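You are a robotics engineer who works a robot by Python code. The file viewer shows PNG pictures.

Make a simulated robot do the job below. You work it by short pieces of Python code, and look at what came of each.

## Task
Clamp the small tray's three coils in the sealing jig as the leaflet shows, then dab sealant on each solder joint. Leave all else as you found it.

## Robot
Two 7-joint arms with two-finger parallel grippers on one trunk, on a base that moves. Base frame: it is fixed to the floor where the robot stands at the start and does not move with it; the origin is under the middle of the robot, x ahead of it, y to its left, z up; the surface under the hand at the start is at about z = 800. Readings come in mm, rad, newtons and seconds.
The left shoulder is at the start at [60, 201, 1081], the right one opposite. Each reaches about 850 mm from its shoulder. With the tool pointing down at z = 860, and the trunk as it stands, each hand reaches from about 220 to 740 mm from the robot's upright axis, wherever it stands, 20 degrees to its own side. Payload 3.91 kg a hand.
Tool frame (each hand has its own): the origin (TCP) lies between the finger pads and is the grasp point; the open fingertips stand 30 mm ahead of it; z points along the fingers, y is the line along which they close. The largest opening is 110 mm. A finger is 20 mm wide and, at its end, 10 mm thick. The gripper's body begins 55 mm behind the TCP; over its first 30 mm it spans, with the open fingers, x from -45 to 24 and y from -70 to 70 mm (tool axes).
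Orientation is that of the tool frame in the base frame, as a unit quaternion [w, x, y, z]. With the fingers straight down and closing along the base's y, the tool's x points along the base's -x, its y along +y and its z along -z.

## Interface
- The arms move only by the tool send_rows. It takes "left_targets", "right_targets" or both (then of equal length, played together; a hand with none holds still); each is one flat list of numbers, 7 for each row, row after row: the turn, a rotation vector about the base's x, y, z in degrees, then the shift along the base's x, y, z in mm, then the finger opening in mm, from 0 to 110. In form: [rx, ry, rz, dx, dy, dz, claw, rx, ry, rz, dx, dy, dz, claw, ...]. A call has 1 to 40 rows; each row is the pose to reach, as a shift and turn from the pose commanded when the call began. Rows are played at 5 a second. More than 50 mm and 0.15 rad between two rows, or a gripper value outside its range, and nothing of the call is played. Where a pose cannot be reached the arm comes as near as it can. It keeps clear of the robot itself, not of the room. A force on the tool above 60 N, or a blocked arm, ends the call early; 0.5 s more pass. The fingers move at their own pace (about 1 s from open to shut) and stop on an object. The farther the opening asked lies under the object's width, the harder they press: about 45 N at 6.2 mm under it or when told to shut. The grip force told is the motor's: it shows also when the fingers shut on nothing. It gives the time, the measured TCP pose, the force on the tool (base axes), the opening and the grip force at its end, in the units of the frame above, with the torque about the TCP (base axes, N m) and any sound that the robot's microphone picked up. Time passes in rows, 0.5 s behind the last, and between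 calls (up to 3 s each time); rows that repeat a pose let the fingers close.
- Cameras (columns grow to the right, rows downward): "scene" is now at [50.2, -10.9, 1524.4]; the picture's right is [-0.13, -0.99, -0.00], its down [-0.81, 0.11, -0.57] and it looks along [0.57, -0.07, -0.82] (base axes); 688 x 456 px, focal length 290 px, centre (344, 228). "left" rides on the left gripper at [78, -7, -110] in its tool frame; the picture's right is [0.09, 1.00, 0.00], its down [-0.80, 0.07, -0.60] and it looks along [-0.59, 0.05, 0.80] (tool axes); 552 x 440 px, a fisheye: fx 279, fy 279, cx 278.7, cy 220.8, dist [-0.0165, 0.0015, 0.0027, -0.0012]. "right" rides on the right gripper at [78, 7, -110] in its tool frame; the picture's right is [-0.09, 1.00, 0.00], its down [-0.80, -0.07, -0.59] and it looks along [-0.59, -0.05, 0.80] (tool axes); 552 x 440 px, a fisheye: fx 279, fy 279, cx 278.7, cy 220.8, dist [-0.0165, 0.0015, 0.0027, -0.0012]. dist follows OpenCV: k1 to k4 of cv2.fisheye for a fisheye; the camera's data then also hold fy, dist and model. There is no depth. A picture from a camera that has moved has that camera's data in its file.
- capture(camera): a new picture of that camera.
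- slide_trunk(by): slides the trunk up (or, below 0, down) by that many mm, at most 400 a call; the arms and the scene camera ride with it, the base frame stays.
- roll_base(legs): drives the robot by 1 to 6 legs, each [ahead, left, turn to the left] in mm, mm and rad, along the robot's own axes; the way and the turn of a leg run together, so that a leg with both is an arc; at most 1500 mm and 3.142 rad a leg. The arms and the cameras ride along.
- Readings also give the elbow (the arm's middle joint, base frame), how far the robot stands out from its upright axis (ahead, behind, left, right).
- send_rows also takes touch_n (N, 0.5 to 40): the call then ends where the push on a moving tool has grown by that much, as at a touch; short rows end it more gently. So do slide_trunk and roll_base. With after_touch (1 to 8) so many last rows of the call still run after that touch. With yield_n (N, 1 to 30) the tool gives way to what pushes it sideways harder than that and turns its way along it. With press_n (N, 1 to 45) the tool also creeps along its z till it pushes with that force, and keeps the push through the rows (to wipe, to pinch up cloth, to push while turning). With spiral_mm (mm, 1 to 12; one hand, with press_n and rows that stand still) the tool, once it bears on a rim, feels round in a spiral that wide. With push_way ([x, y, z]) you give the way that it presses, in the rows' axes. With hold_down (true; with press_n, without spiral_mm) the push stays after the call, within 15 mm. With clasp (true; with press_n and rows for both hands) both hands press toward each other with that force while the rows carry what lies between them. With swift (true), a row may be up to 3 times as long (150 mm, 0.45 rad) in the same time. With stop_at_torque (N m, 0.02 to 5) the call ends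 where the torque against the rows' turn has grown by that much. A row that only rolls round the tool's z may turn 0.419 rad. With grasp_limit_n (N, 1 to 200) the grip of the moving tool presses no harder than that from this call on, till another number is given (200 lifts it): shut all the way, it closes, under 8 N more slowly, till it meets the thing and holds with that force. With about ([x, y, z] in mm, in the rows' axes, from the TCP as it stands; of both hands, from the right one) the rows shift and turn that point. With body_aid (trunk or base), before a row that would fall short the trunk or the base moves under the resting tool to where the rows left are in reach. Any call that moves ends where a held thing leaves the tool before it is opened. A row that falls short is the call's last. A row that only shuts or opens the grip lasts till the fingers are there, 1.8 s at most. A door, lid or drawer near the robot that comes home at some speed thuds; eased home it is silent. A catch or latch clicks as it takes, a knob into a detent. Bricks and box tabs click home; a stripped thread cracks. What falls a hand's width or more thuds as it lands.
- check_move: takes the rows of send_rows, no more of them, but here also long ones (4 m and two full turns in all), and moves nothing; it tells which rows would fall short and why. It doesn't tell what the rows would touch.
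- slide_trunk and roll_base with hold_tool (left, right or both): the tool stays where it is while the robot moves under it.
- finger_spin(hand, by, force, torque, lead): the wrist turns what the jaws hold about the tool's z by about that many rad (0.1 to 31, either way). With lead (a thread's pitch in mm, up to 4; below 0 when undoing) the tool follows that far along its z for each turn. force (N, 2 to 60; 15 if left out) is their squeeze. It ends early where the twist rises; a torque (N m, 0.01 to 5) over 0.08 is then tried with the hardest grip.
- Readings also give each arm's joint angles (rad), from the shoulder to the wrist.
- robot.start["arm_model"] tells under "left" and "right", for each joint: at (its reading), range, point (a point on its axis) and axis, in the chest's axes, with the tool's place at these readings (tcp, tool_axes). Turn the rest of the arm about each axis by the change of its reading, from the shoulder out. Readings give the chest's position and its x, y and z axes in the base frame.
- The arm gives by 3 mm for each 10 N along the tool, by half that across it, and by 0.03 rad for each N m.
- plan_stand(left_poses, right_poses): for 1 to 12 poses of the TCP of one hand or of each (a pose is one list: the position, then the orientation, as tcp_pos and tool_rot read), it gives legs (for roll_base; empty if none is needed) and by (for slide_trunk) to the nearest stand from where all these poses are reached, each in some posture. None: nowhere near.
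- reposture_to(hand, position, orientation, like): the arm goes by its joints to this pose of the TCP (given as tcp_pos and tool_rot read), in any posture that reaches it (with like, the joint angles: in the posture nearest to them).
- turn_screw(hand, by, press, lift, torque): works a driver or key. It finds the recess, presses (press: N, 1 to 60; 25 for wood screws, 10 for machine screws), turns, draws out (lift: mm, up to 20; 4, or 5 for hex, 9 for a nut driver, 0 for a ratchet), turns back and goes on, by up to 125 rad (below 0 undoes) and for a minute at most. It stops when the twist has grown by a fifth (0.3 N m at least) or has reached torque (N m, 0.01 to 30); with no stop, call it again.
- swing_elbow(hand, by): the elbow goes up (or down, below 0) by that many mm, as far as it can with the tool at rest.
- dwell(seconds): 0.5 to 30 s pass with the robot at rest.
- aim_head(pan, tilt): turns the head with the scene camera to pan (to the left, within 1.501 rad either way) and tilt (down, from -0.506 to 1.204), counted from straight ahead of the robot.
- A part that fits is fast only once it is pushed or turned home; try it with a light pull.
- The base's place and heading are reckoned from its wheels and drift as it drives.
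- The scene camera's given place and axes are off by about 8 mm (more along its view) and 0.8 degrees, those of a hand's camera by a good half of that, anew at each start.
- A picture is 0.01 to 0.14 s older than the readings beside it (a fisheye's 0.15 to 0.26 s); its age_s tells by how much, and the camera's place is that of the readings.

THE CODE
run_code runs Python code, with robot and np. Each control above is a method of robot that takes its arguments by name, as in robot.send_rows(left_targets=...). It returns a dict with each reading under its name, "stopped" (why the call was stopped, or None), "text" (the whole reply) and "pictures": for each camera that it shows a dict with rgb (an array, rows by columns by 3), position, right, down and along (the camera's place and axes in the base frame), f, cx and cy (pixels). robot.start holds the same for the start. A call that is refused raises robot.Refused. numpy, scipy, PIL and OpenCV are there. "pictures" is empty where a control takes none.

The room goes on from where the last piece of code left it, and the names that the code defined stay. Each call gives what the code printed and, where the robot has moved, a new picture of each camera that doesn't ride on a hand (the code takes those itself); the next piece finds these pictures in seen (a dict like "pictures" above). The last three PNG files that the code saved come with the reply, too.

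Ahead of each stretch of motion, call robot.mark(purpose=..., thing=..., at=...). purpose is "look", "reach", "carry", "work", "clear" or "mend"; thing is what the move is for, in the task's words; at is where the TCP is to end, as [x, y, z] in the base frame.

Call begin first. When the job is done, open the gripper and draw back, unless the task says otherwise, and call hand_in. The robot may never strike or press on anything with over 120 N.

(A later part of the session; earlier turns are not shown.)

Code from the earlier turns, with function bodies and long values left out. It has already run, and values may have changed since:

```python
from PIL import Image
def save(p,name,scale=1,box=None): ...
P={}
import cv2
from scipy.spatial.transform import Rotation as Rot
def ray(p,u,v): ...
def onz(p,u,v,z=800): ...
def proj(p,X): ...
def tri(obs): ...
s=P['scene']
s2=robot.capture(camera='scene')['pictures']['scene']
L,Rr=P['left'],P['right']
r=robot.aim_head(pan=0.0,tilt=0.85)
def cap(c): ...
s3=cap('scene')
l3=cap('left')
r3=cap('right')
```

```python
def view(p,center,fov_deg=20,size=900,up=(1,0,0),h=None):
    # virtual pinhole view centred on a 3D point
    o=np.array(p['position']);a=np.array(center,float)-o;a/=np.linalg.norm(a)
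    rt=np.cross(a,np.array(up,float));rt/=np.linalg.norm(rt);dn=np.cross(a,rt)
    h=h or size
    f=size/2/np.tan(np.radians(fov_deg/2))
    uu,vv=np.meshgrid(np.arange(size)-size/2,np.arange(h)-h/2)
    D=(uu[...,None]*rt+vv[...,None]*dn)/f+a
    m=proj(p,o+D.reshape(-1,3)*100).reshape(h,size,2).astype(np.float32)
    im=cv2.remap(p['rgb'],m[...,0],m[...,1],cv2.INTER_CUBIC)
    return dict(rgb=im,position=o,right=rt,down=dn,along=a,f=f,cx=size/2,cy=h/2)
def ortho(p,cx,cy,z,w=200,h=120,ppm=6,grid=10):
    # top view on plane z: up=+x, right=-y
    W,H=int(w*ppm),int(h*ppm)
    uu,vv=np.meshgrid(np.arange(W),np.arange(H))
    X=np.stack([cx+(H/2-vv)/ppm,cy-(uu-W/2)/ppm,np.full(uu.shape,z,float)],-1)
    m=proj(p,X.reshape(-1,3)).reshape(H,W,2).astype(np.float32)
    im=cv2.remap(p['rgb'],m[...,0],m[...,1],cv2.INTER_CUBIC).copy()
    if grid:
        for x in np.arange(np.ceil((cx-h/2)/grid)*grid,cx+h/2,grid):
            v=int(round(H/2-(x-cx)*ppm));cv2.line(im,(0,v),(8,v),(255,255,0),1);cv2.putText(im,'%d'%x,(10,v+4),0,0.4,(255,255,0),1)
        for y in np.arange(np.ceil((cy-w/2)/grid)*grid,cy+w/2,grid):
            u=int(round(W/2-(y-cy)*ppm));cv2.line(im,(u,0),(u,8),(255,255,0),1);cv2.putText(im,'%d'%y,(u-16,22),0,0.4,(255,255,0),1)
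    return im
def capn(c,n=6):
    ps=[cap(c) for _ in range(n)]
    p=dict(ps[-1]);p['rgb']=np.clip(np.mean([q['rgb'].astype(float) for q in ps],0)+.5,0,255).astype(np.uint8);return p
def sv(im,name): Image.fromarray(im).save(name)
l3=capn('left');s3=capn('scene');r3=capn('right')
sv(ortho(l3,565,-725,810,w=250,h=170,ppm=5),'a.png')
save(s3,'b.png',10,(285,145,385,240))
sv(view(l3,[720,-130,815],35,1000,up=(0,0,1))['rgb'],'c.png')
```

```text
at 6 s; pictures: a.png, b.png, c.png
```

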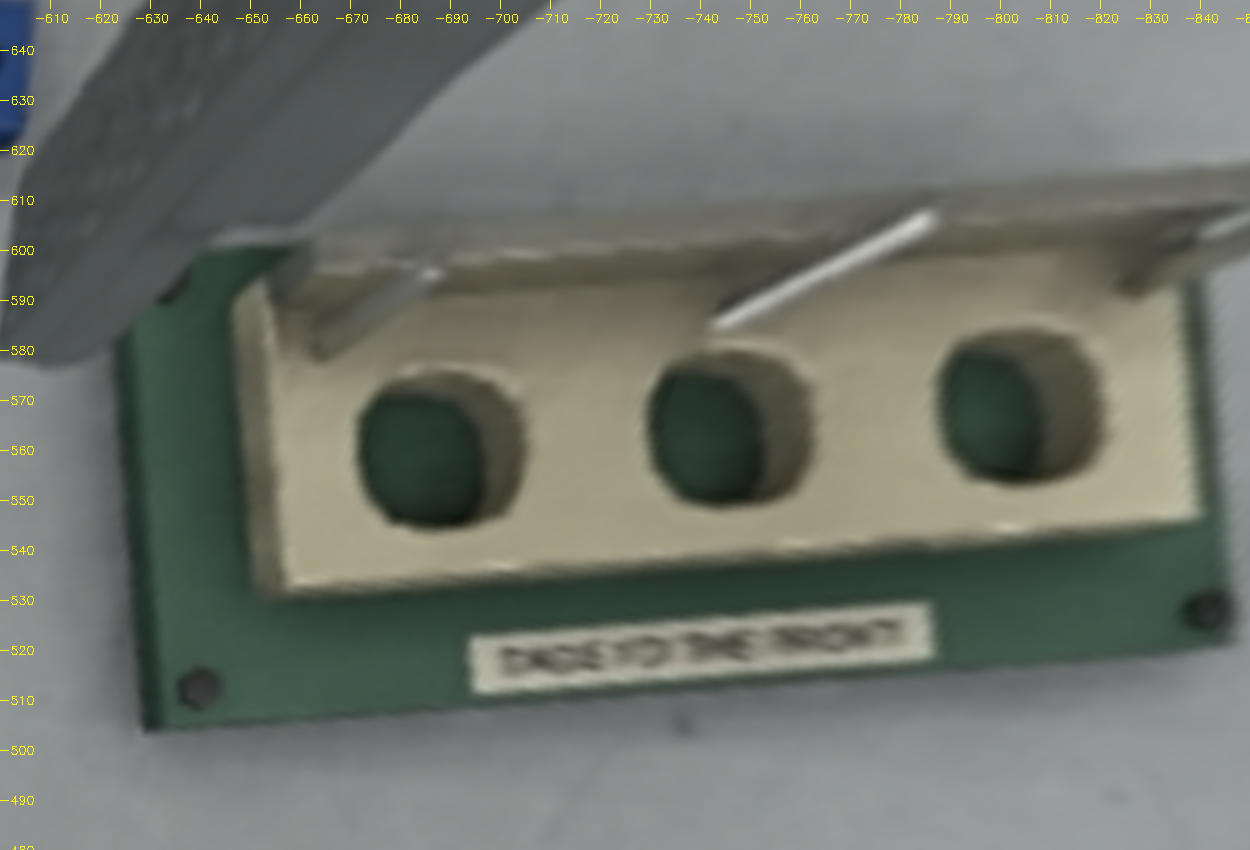

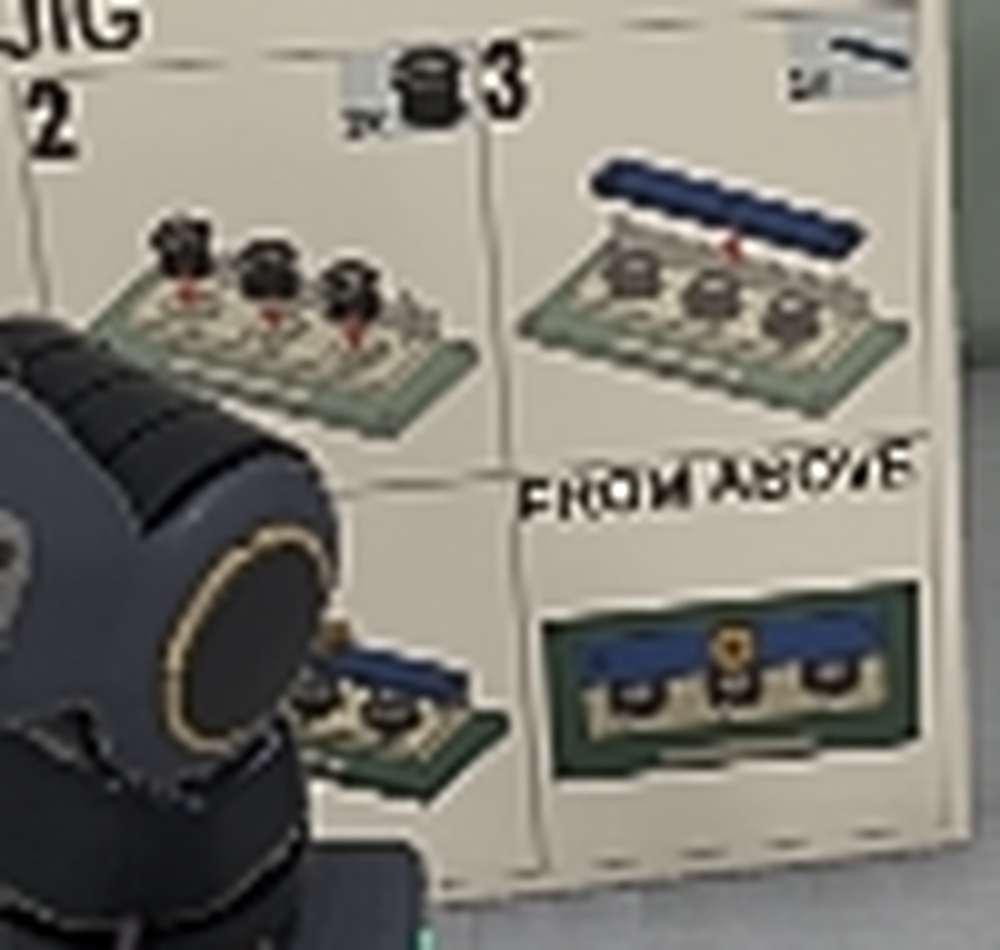

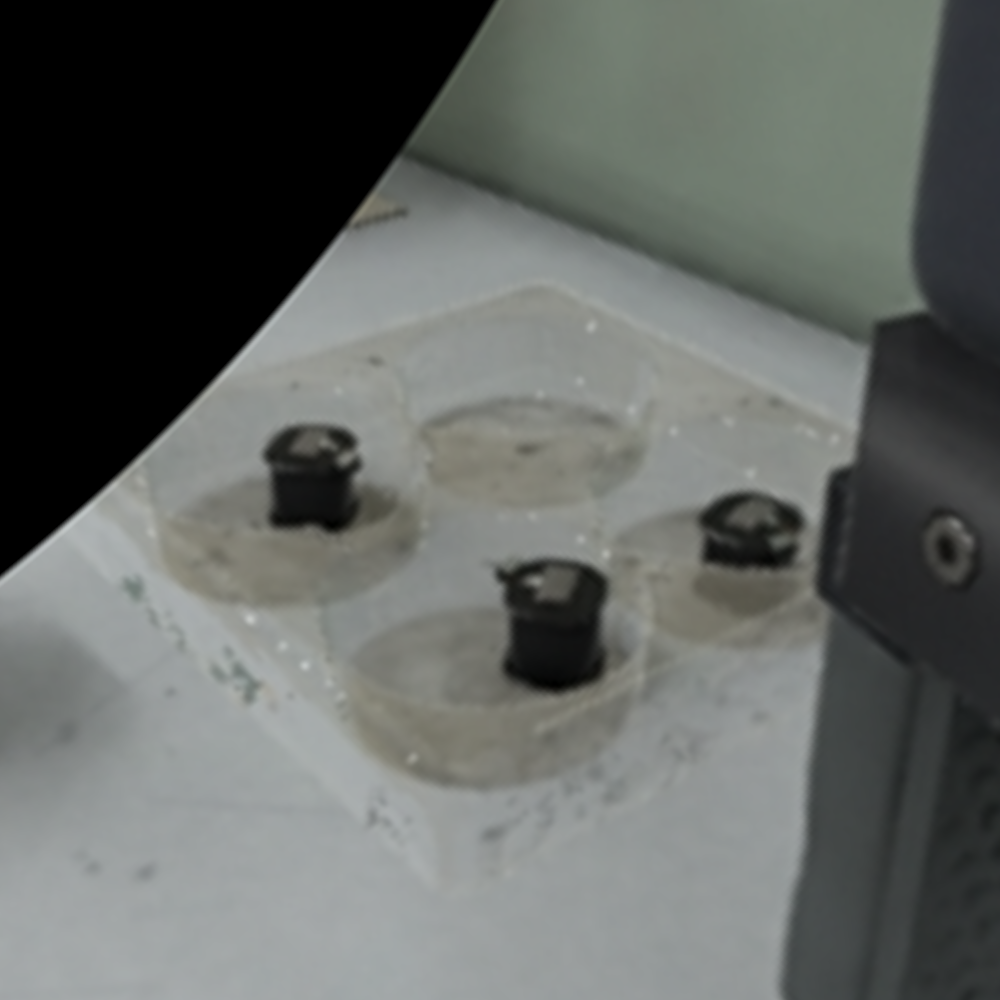

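```python
vl=view(l3,[720,-130,815],35,1000,up=(0,0,1))
vs=view(s3,[720,-130,815],16,1000,up=(0,0,1))
sv(vs['rgb'],'a.png')
sv(ortho(r3,565,-735,818,w=250,h=170,ppm=5),'b.png')
sv(ortho(l3,565,-735,818,w=250,h=170,ppm=5),'c.png')
for u,v in [(312,442),(556,582),(752,515)]: print(onz(vl,u,v,835))
```

```text
[672.58 -92.59 835.  ]
[ 686.84 -202.78  835.  ]
[ 755.84 -208.13  835.  ]
at 6 s; pictures: a.png, b.png, c.png
```

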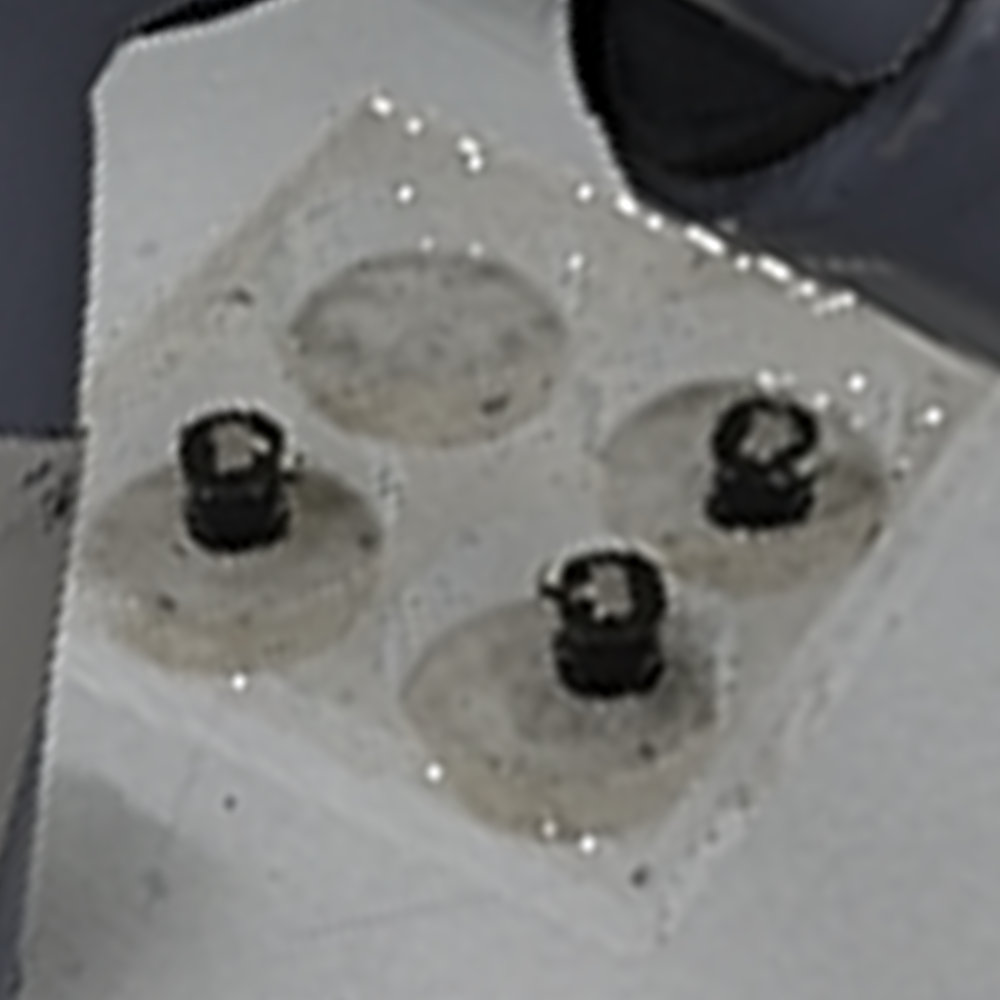

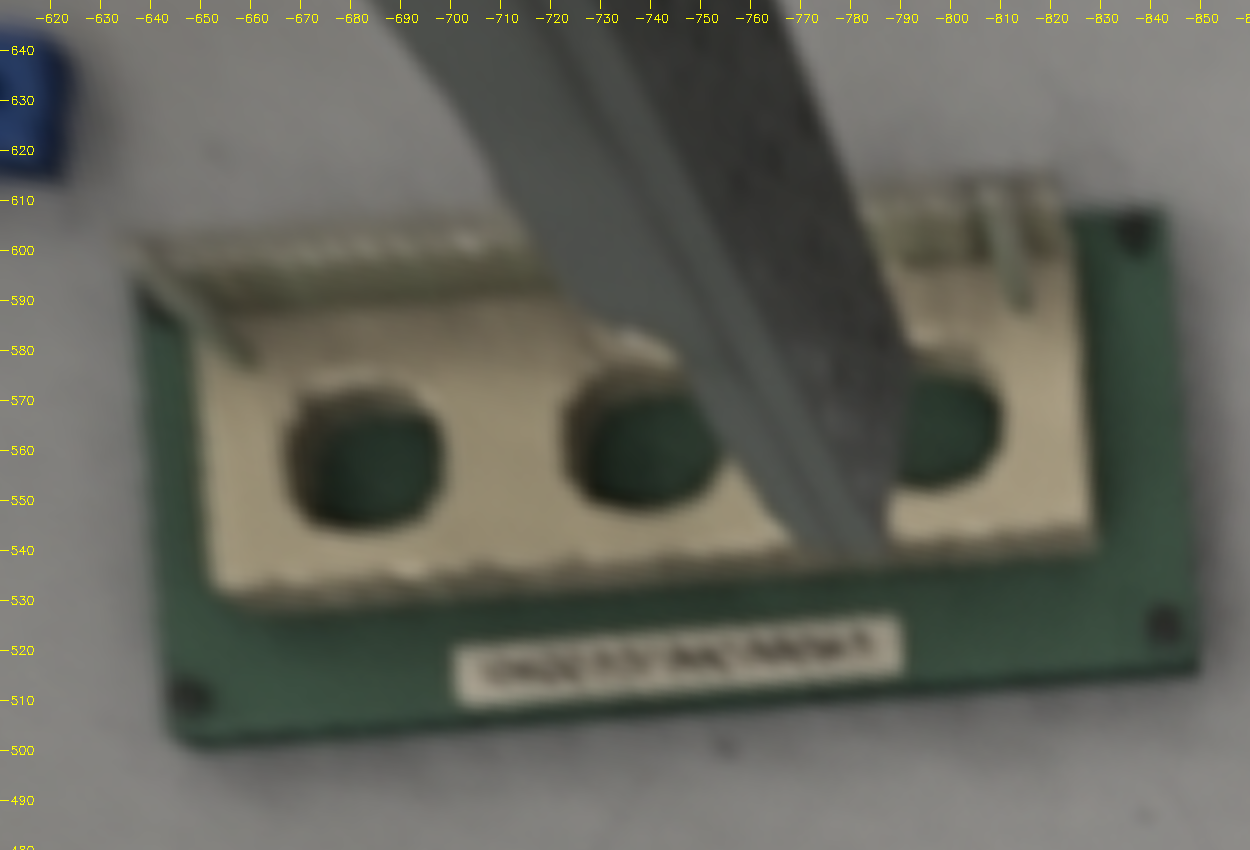

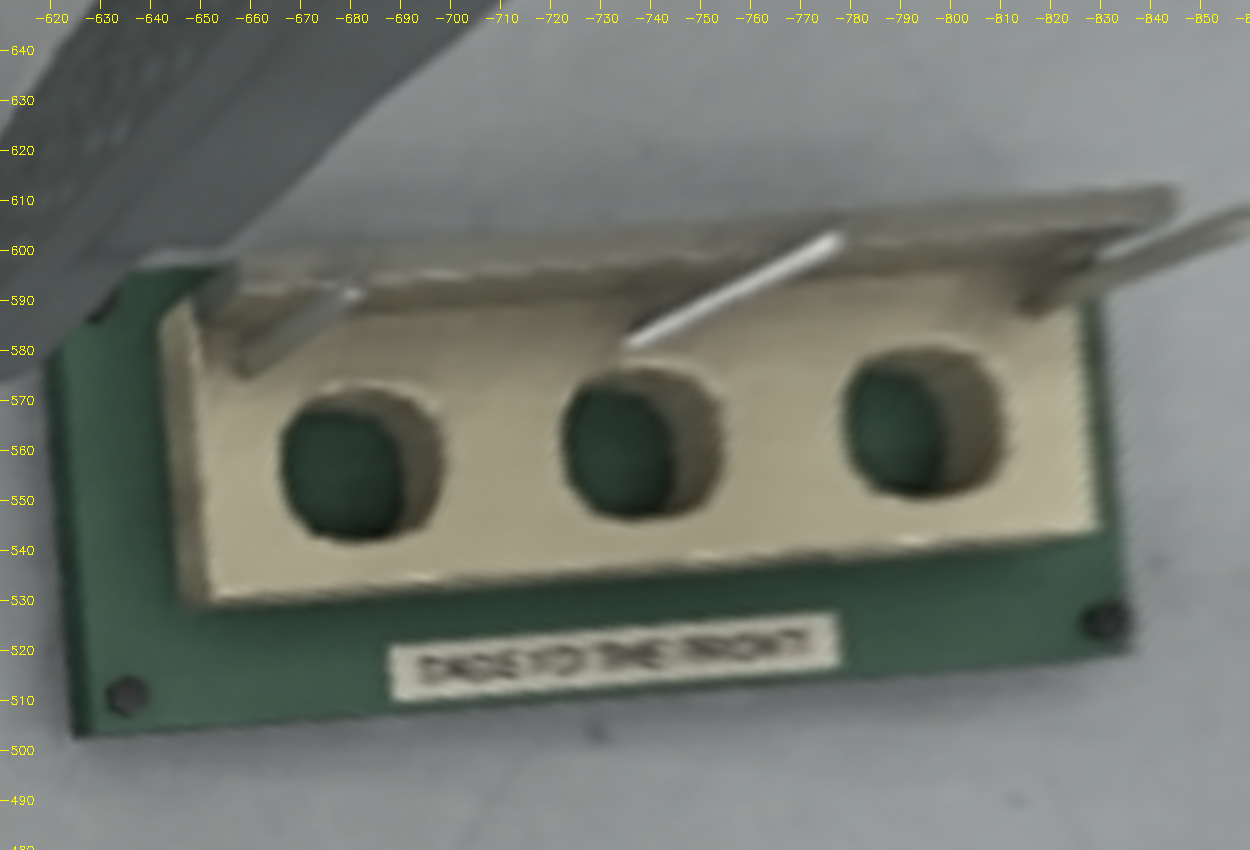

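```python
from scipy.spatial.transform import Slerp
from scipy.interpolate import PchipInterpolator
R0=Rot.from_matrix(np.diag([-1.,1,-1]))
def RY(yaw,pitch=0,roll=0):
    # yaw: heading of the hand; pitch>0: fingers lean forward; roll about heading
    return Rot.from_euler('z',yaw,degrees=True)*Rot.from_euler('y',-pitch,degrees=True)*Rot.from_euler('x',roll,degrees=True)*R0
def q2R(q): return Rot.from_quat([q[1],q[2],q[3],q[0]])
def R2q(R):
    q=R.as_quat();return [float(q[3]),float(q[0]),float(q[1]),float(q[2])]
ST={}
def upd(r):
    ST.update({k:v for k,v in r.items() if k not in('pictures','text')});return r
upd(robot.capture(camera='scene'))
print(ST.keys())
def pose(h): return np.array(ST[h+'_tcp_pos'],float),q2R(ST[h+'_tool_rot'])
GR={'left':110.,'right':110.}
def plan(h,wps,vmax=42.,wmax=0.13,ease=True,nmin=1,start=None,n=None):
    # wps: list of (pos,Rot,grip); smooth path through them
    p0,r0=start if start else pose(h)
    ps=[p0]+[np.array(w[0],float) for w in wps];rs=[r0]+[w[1] for w in wps];gs=[GR[h]]+[w[2] for w in wps]
    c=[0.]
    for i in range(1,len(ps)):
        c.append(c[-1]+max(np.linalg.norm(ps[i]-ps[i-1])/vmax,(rs[i]*rs[i-1].inv()).magnitude()/wmax,1e-3))
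    c=np.array(c)
    fp=PchipInterpolator(c,np.array(ps)) if len(ps)>2 else (lambda t:np.array([np.interp(t,c,np.array(ps)[:,k]) for k in range(3)]).T)
    fr=Slerp(c,Rot.concatenate(rs))
    N=n or max(nmin,int(np.ceil(c[-1]+(1.5 if ease else 0))))
    while True:
        w=np.ones(N)
        if ease and N>=4: w[0]=.55;w[-1]=.35;w[-2]=.75
        t=np.clip(np.cumsum(w)/w.sum()*c[-1],0,c[-1])
        Pp=fp(t);Rr_=fr(t);G=np.interp(t,c,gs)
        dp=np.linalg.norm(np.diff(np.vstack([p0,Pp]),axis=0),axis=1).max()
        RR=Rot.concatenate([r0,Rr_]);dr=(RR[1:]*RR[:-1].inv()).magnitude().max()
        if dp<=49 and dr<=0.147: break
        N+=1
    rows=np.hstack([np.degrees((Rr_*r0.inv()).as_rotvec()),Pp-p0,G[:,None]])
    return rows
def flat(rows): return [float(x) for x in np.array(rows).ravel()]
def rep(r,h):
    p,R=pose(h);M=R.as_matrix()
    print(h,'t',r.get('clock'),'pos',p,'yaw %.1f'%np.degrees(np.arctan2(-M[0,1],M[1,1])),'zaxis',np.round(M[:,2],3).tolist(),'F',r[h+'_force'],'M',r[h+'_moment'],'w',r[h+'_gripper_width'],'gf',r[h+'_grasp_force'],'stopped',r['stopped'])
    ex=[l for l in r['text'].split('\n') if not l.startswith(('left_','right_','clock','trunk tr','robot x','stands','chest','head pan'))]
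    if ex: print('  ',ex)
def go(h,wps,hold=0,vmax=42.,wmax=0.13,ease=True,nmin=1,**kw):
    rows=plan(h,wps,vmax,wmax,ease,nmin)
    if hold: rows=np.vstack([rows]+[rows[-1:]]*hold)
    r=upd(robot.send_rows(**{h+'_targets':flat(rows)},**kw));GR[h]=wps[-1][2];rep(r,h);return r
def chk(h,wps,**kw):
    rows=plan(h,wps,**kw);print(len(rows),'rows');r=robot.check_move(**{h+'_targets':flat(rows)});print(r['text'][:900])
def mark(purpose,thing,at): robot.mark(purpose=purpose,thing=thing,at=[float(x) for x in at])
for u in [((312,442),(232,443)),((556,582),(610,585)),((752,515),(765,430))]: print(tri([(vl,*u[0]),(vs,*u[1])]))
chk('left',[([672,-92,930],RY(115),60),([672,-92,845],RY(115),60)])
chk('left',[([756,-208,930],RY(80),60),([756,-208,845],RY(80),60)])
chk('left',[([687,-203,930],RY(-60),60),([687,-203,845],RY(-60),60)])
chk('left',[([566,-794,930],RY(4),60),([566,-794,850],RY(4),60)])
chk('left',[([430,262,950],RY(60),60),([430,262,832],RY(60),60)])
```

```text
dict_keys(['stopped', 'taken'])
(array([695.35, -52.49, 811.4 ]), [array([ 3.4, -3.2]), array([-3.2,  4.8])])
(array([ 714.02, -170.11,  808.16]), [array([ 4.1, -3.4]), array([-3.6,  4.7])])
(array([ 796.68, -169.81,  802.27]), [array([ 2. , -1.1]), array([-2. ,  1.7])])
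Traceback (most recent call last):
  File "code8", line 54, in <module>
    chk('left',[([672,-92,930],RY(115),60),([672,-92,845],RY(115),60)])
    ~~~^^^^^^^^^^^^^^^^^^^^^^^^^^^^^^^^^^^^^^^^^^^^^^^^^^^^^^^^^^^^^^^^
  File "code8", line 51, in chk
    rows=plan(h,wps,**kw);print(len(rows),'rows');r=robot.check_move(**{h+'_targets':flat(rows)});print(r['text'][:900])
  File "code8", line 20, in plan
    p0,r0=start if start else pose(h)
                              ~~~~^^^
  File "code8", line 16, in pose
    def pose(h): return np.array(ST[h+'_tcp_pos'],float),q2R(ST[h+'_tool_rot'])
                                 ~~^^^^^^^^^^^^^^
KeyError: 'left_tcp_pos'
at 6 s; pictures: none, as the robot has not moved
```

```python
upd(r)
chk('left',[([672,-92,930],RY(115),60),([672,-92,845],RY(115),60)])
chk('left',[([756,-208,930],RY(80),60),([756,-208,845],RY(80),60)])
chk('left',[([687,-203,930],RY(-60),60),([687,-203,845],RY(-60),60)])
chk('left',[([566,-794,930],RY(4),60),([566,-794,850],RY(4),60)])
chk('left',[([430,262,950],RY(60),60),([430,262,832],RY(60),60)])
for u,v in [(232,443),(610,585),(765,430)]: print(onz(vs,u,v,835))
```

```text
21 rows
every row is in reach
17 rows
every row is in reach
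16 rows
every row is in reach
15 rows
every row is in reach
35 rows
every row is in reach
[679.55 -67.61 835.  ]
[ 695.14 -183.23  835.  ]
[ 768.65 -185.96  835.  ]
at 6 s; pictures: scene
```

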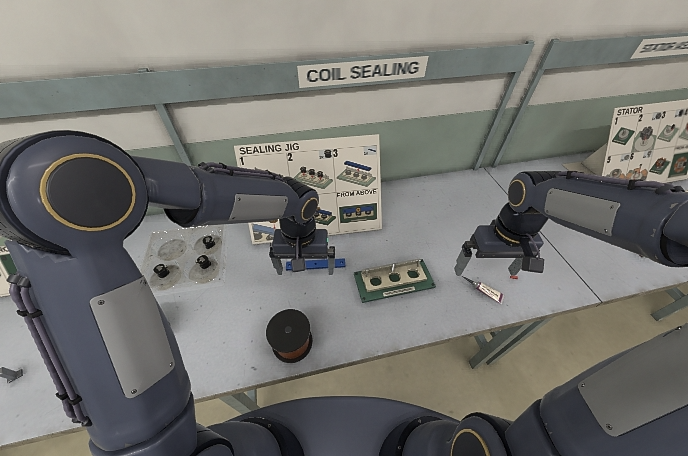

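```python
mark("reach","first coil in the small tray",[665,-170,925])
r=go('left',[([665,-170,925],RY(60),70)])
def shot(h,n=5):
    p=capn(h,n);p['tcp']=pose(h);p['w']=ST[h+'_gripper_width'];return p
l4=shot('left');s4=capn('scene')
save(l4,'l.png',2)
sv(ortho(l4,725,-140,830,w=220,h=200,ppm=5),'a.png')
save(s4,'b.png',7,(228,130,392,250))
```

```text
left t 10.3 pos [ 664.5 -169.4  925.8] yaw 60.0 zaxis [-0.002, -0.004, -1.0] F [1.0, 0.0, -0.3] M [-0.02, 0.01, 0.05] w 70.0 gf 0.0 stopped None
   ["left joints allow a turn about the tool's z of: [4.189, -2.793]"]
at 10 s; pictures: scene, l.png, a.png, b.png
```

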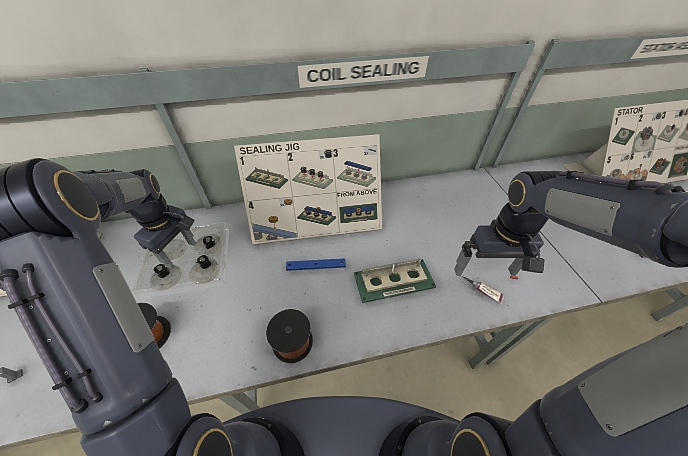

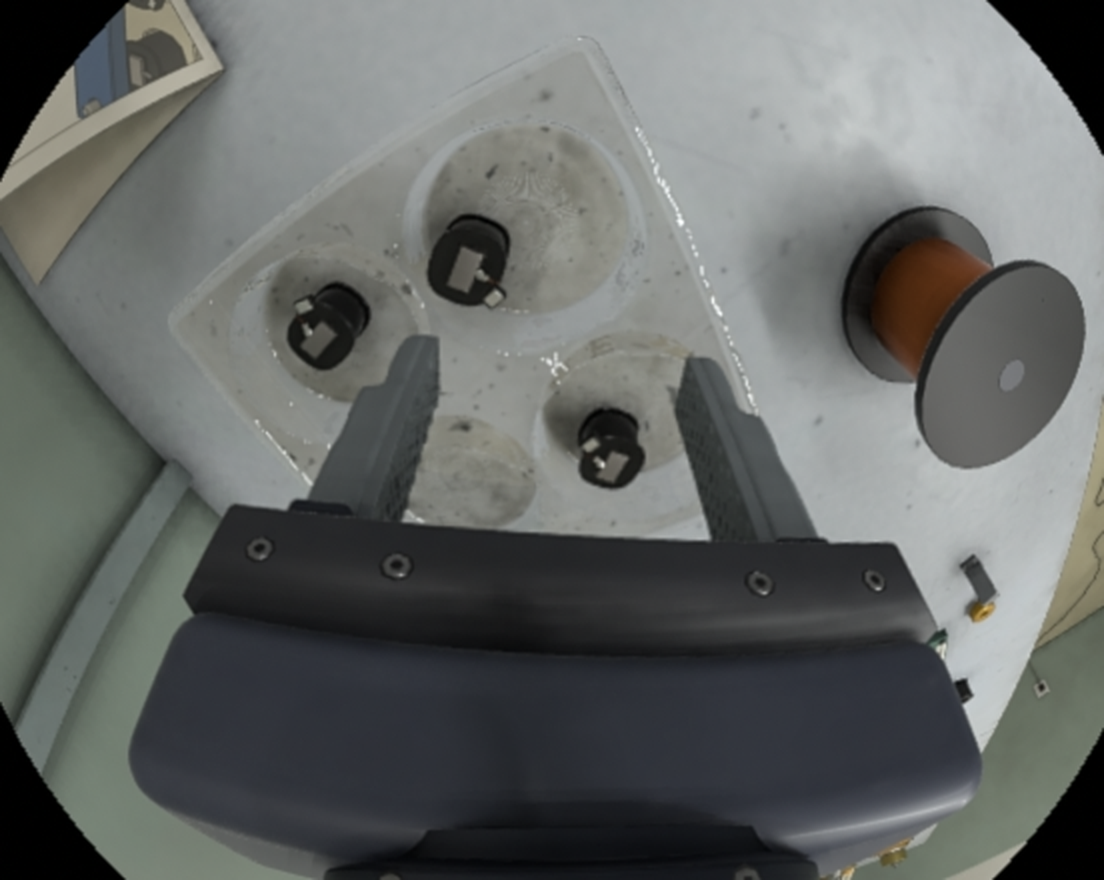

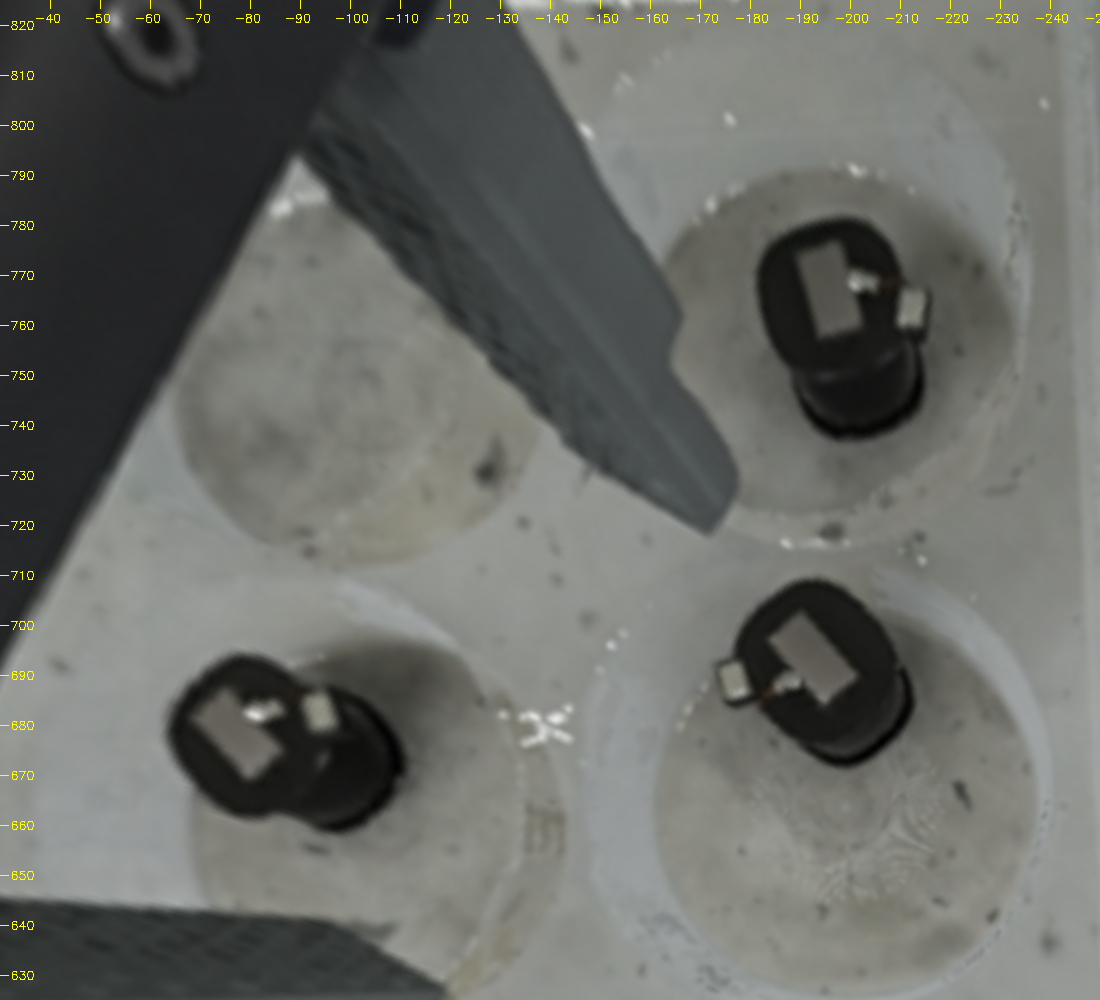

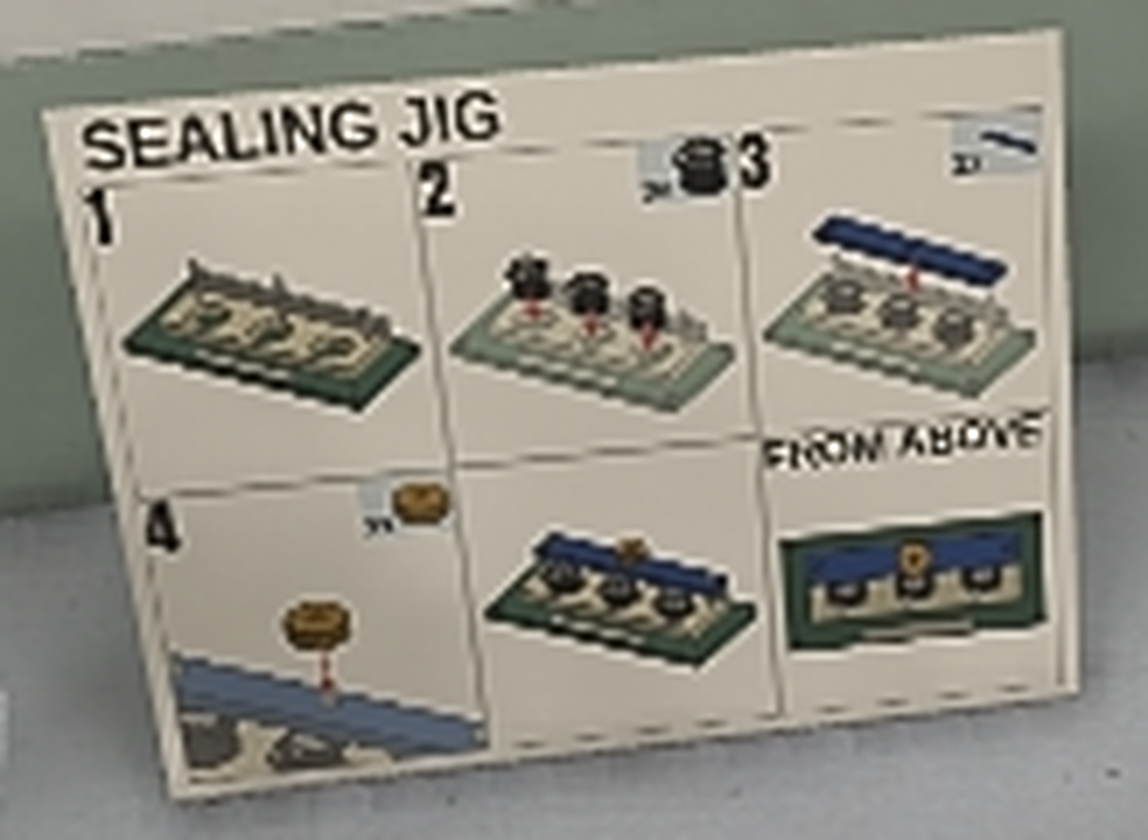

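```python
C0={'c1':[680,-78,830],'c2':[693,-193,830],'c3':[766,-196,830]}
ims=[np.hstack([ortho(l4,c[0]-3,c[1]-5,830,w=60,h=60,ppm=9) for c in C0.values()])]
sv(ims[0],'a.png')
save(l4,'b.png',7,(130,90,280,200))
sv(view(l4,[790,-360,840],36,1000,up=(0,0,1))['rgb'],'c.png')
for k,(ul,u4) in {'c1':((312,442),(612,464)),'c2':((556,582),(466,269)),'c3':((752,515),(320,339))}.items():
    print(k,tri([(vl,*ul),(l4,u4[0]/2-.25,u4[1]/2-.25)]))
```

```text
c1 (array([679.43, -77.2 , 826.41]), [array([-3.6, -0.9]), array([-1.2, -0.4])])
c2 (array([ 694.58, -191.83,  826.01]), [array([-2.3,  0.3]), array([-0.8, -0.1])])
c3 (array([ 770.4 , -194.15,  823.01]), [array([-0.,  0.]), array([0., 0.])])
at 10 s; pictures: a.png, b.png, c.png
```

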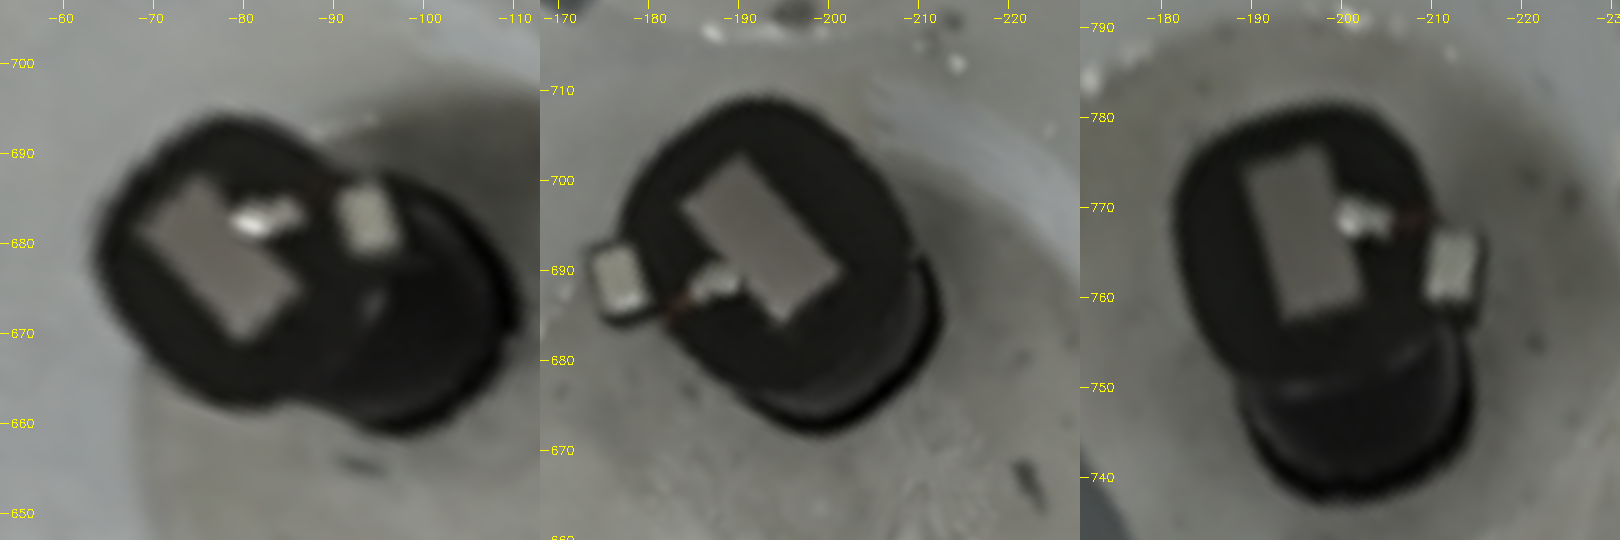

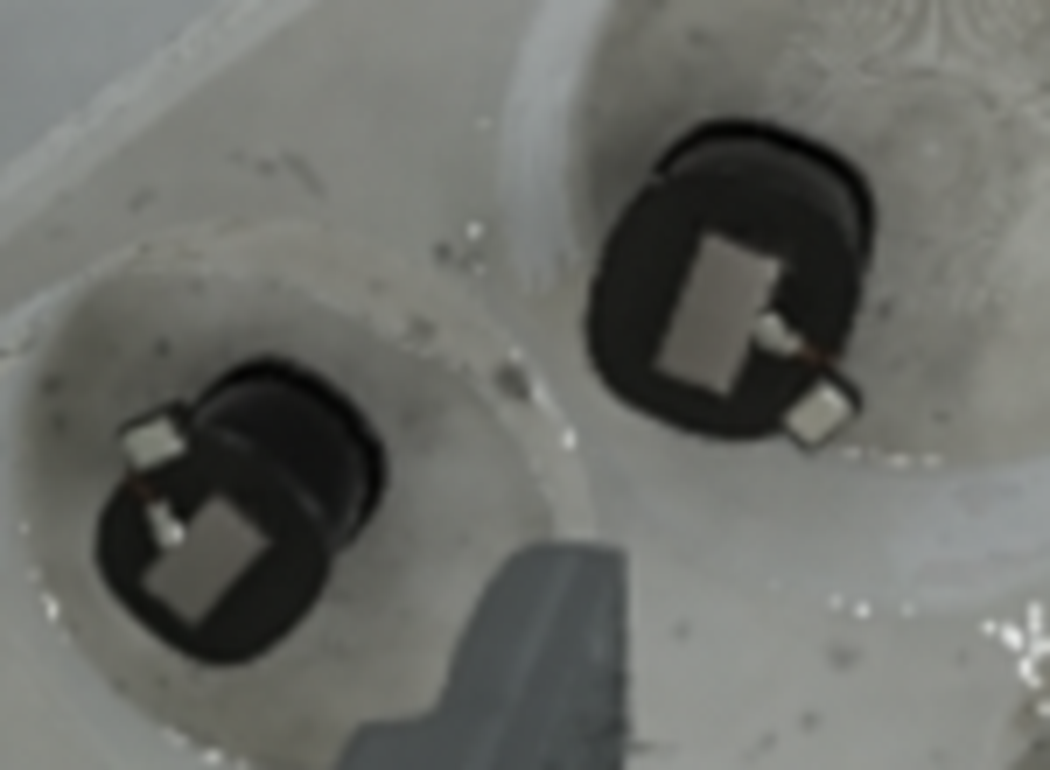

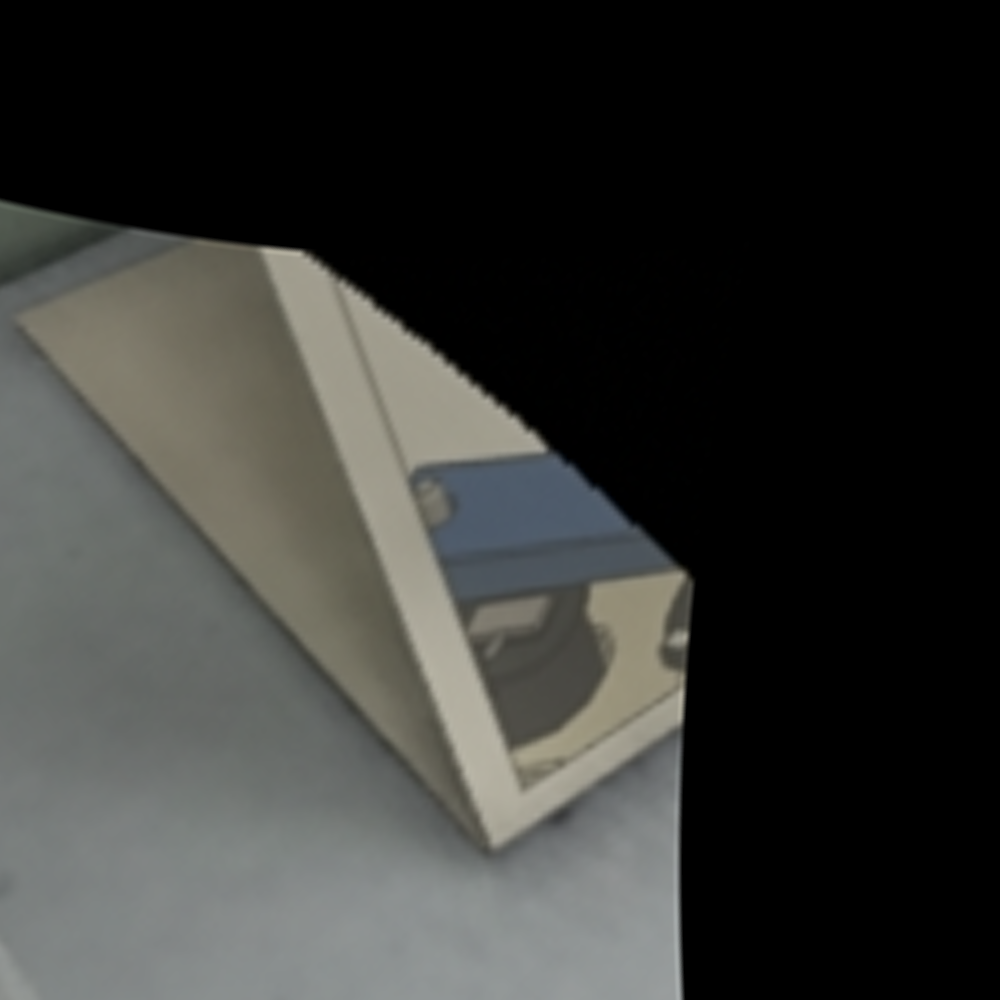

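```python
mark("reach","first coil in the small tray",[679.5,-77.5,878])
r=go('left',[([679.5,-77.5,878],RY(130),46)])
l5=shot('left')
save(l5,'l.png',2)
sv(np.hstack([ortho(l5,c[0],c[1],826,w=60,h=60,ppm=9) for c in C0.values()]),'a.png')
save(l5,'b.png',8,(215,125,345,235))
```

```text
left t 13.6 pos [679.3 -76.8 879.1] yaw 129.9 zaxis [-0.001, -0.002, -1.0] F [0.2, -0.9, 0.4] M [0.0, -0.02, 0.0] w 46.1 gf 0.1 stopped None
   ["left joints allow a turn about the tool's z of: [5.236, -1.571]"]
at 14 s; pictures: scene, l.png, a.png, b.png
```

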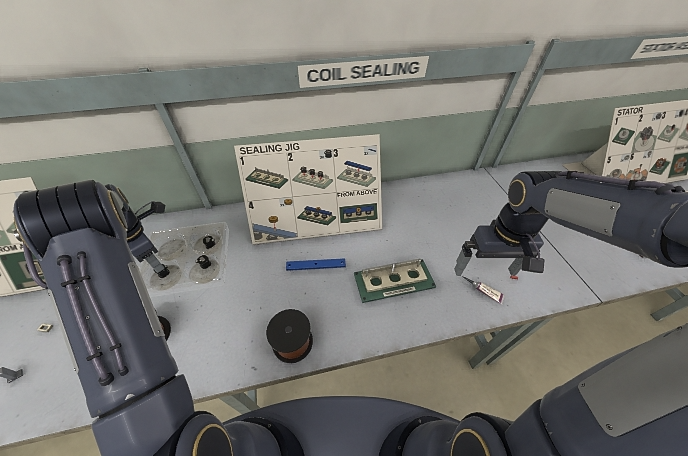

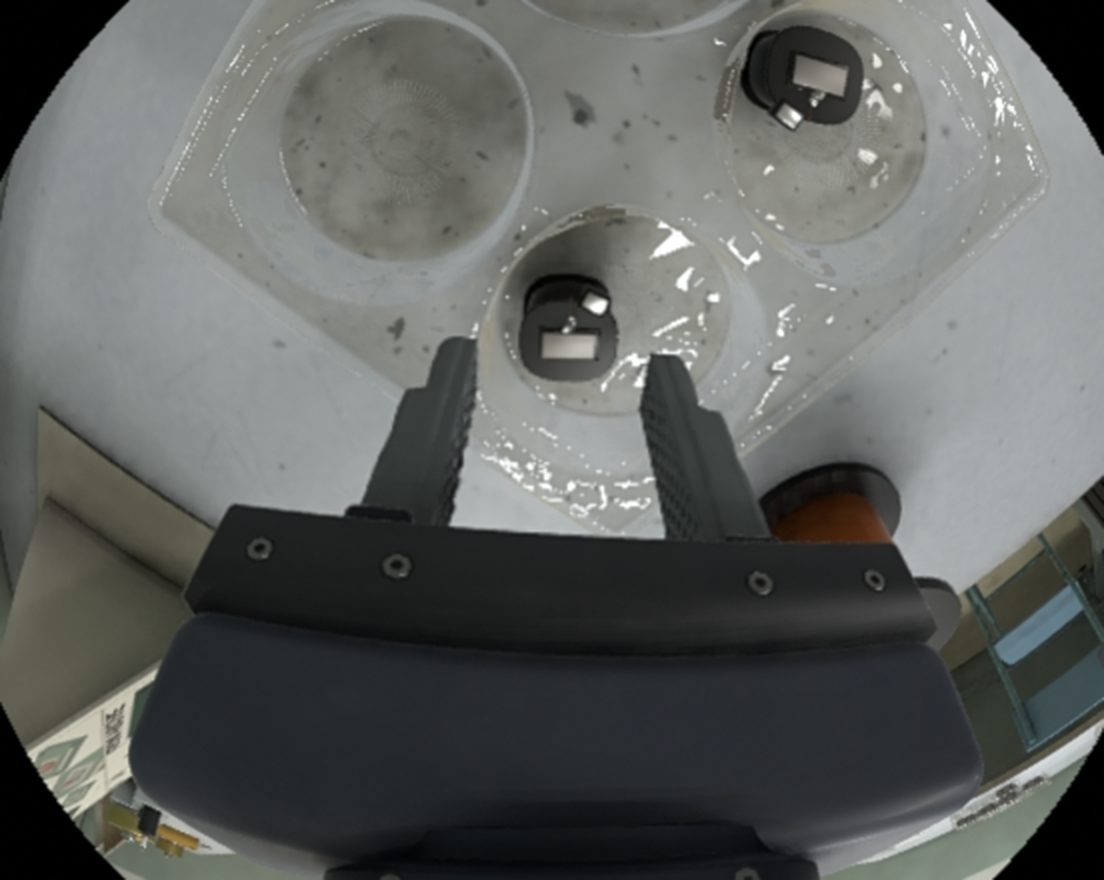

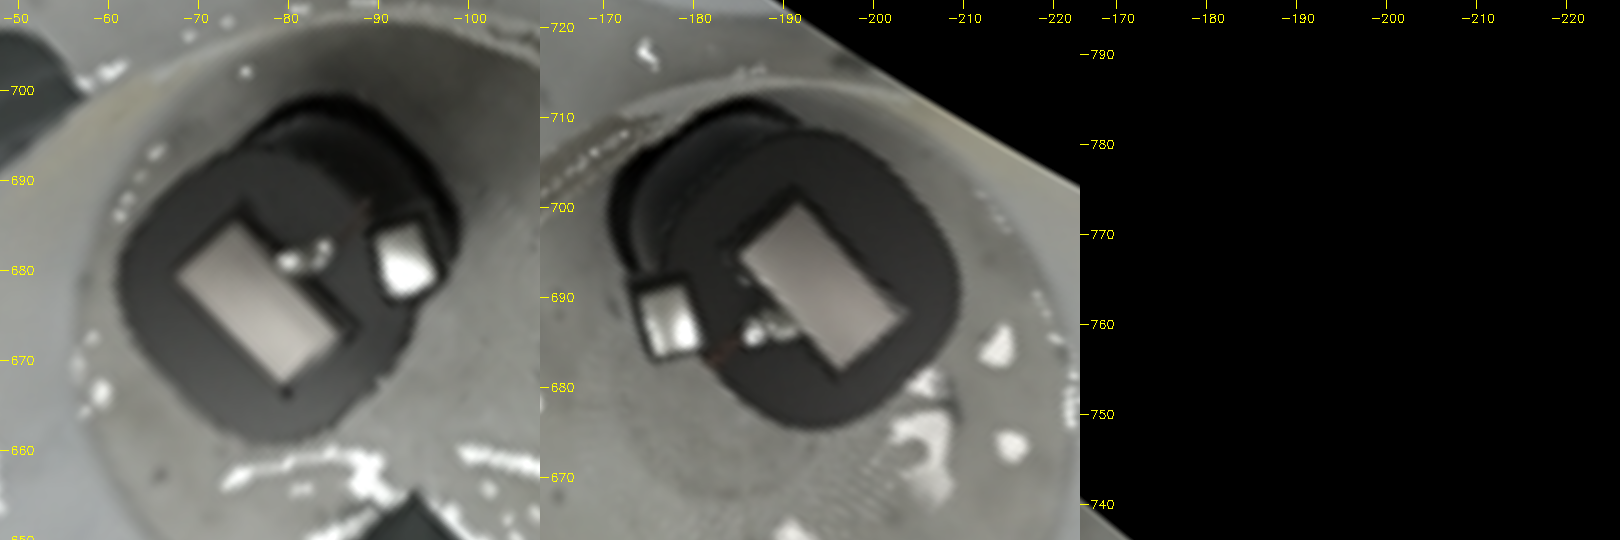

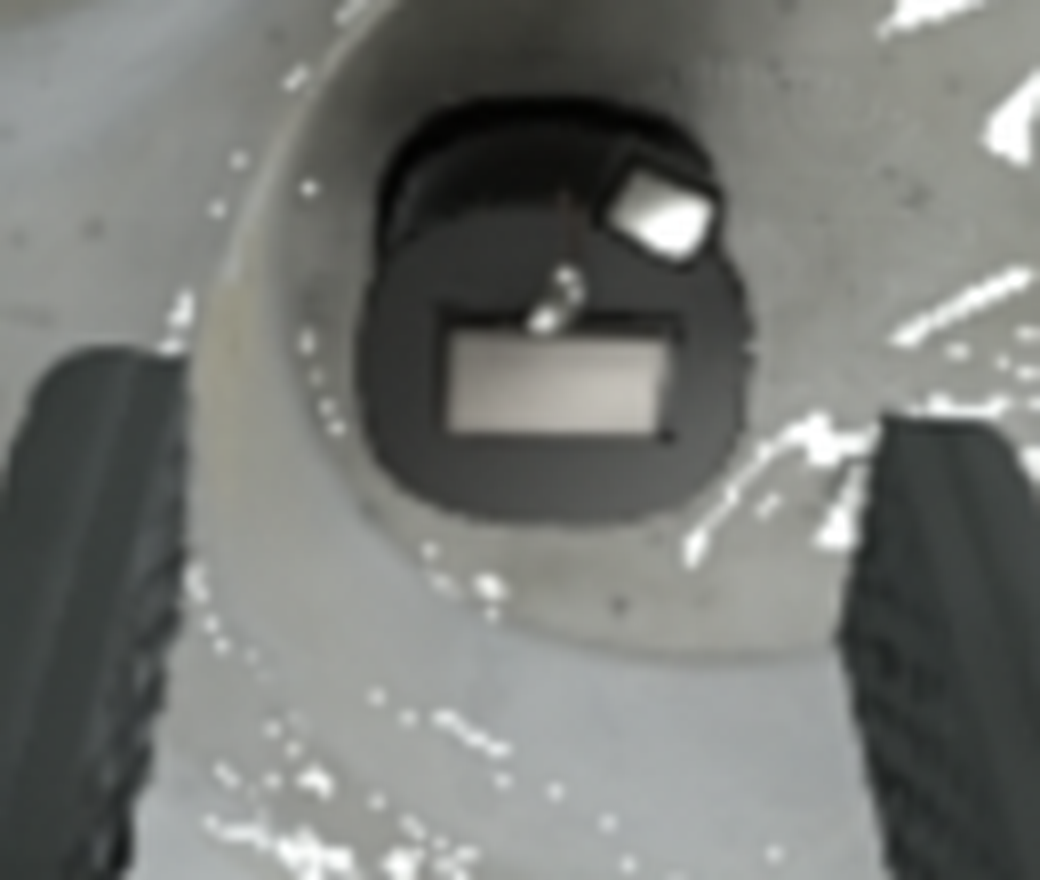

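```python
l3['tcp']=(np.array([538.9,-496.0,967.1]),q2R([0.0,0.069,0.998,0.001]));l3['w']=110.
def crop(p,u,v,half=20,sc=12,gam=1.0):
    u0,v0=int(u-half),int(v-half)
    a=p['rgb'][max(v0,0):v0+2*half,max(u0,0):u0+2*half]
    a=(255*(a/255.)**gam).astype(np.uint8)
    im=cv2.resize(a,None,fx=sc,fy=sc,interpolation=cv2.INTER_CUBIC)
    for k in range(2*half):
        if (u0+k)%5==0:
            x=int((k+.5)*sc);cv2.line(im,(x,0),(x,7),(255,255,0),1);cv2.putText(im,str(u0+k),(x-12,18),0,.38,(255,255,0),1)
        if (v0+k)%5==0:
            y=int((k+.5)*sc);cv2.line(im,(0,y),(7,y),(255,255,0),1);cv2.putText(im,str(v0+k),(9,y+4),0,.38,(255,255,0),1)
    return im
sv(np.vstack([np.hstack([crop(p,u,v,25,10,.7) for p,u,v in [(l3,180,180),(l4,212,182),(l5,232,184)]]),np.hstack([crop(p,u,v,25,10,.7) for p,u,v in [(l3,378,195),(l4,348,192),(l5,330,192)]])]),'a.png')
for p in (l3,l4,l5):
    t,R=p['tcp'];print(R.inv().apply(p['position']-t),R.inv().apply(p['right']),R.inv().apply(p['down']),R.inv().apply(p['along']))
    w=p['w']
    print(proj(p,t+R.apply([[10,-w/2,30],[-10,-w/2,30],[10,w/2,30],[-10,w/2,30]])).ravel())
```

```text
[  78.2   -6.  -110.8] [ 0.09  1.   -0.  ] [-0.8   0.07 -0.59] [-0.59  0.05  0.81]
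[182.86 164.53 185.63 194.17 371.25 179.24 363.17 207.25]
[  77.86   -6.76 -110.66] [ 0.09  1.   -0.  ] [-0.8   0.07 -0.6 ] [-0.59  0.05  0.8 ]
[217.78 164.44 218.56 194.64 340.73 174.22 334.13 203.26]
[  78.55   -8.45 -108.75] [0.09 1.   0.  ] [-0.8   0.07 -0.6 ] [-0.59  0.05  0.8 ]
[241.37 168.48 240.67 198.9  323.71 175.3  317.92 204.83]
at 14 s; pictures: a.png
```

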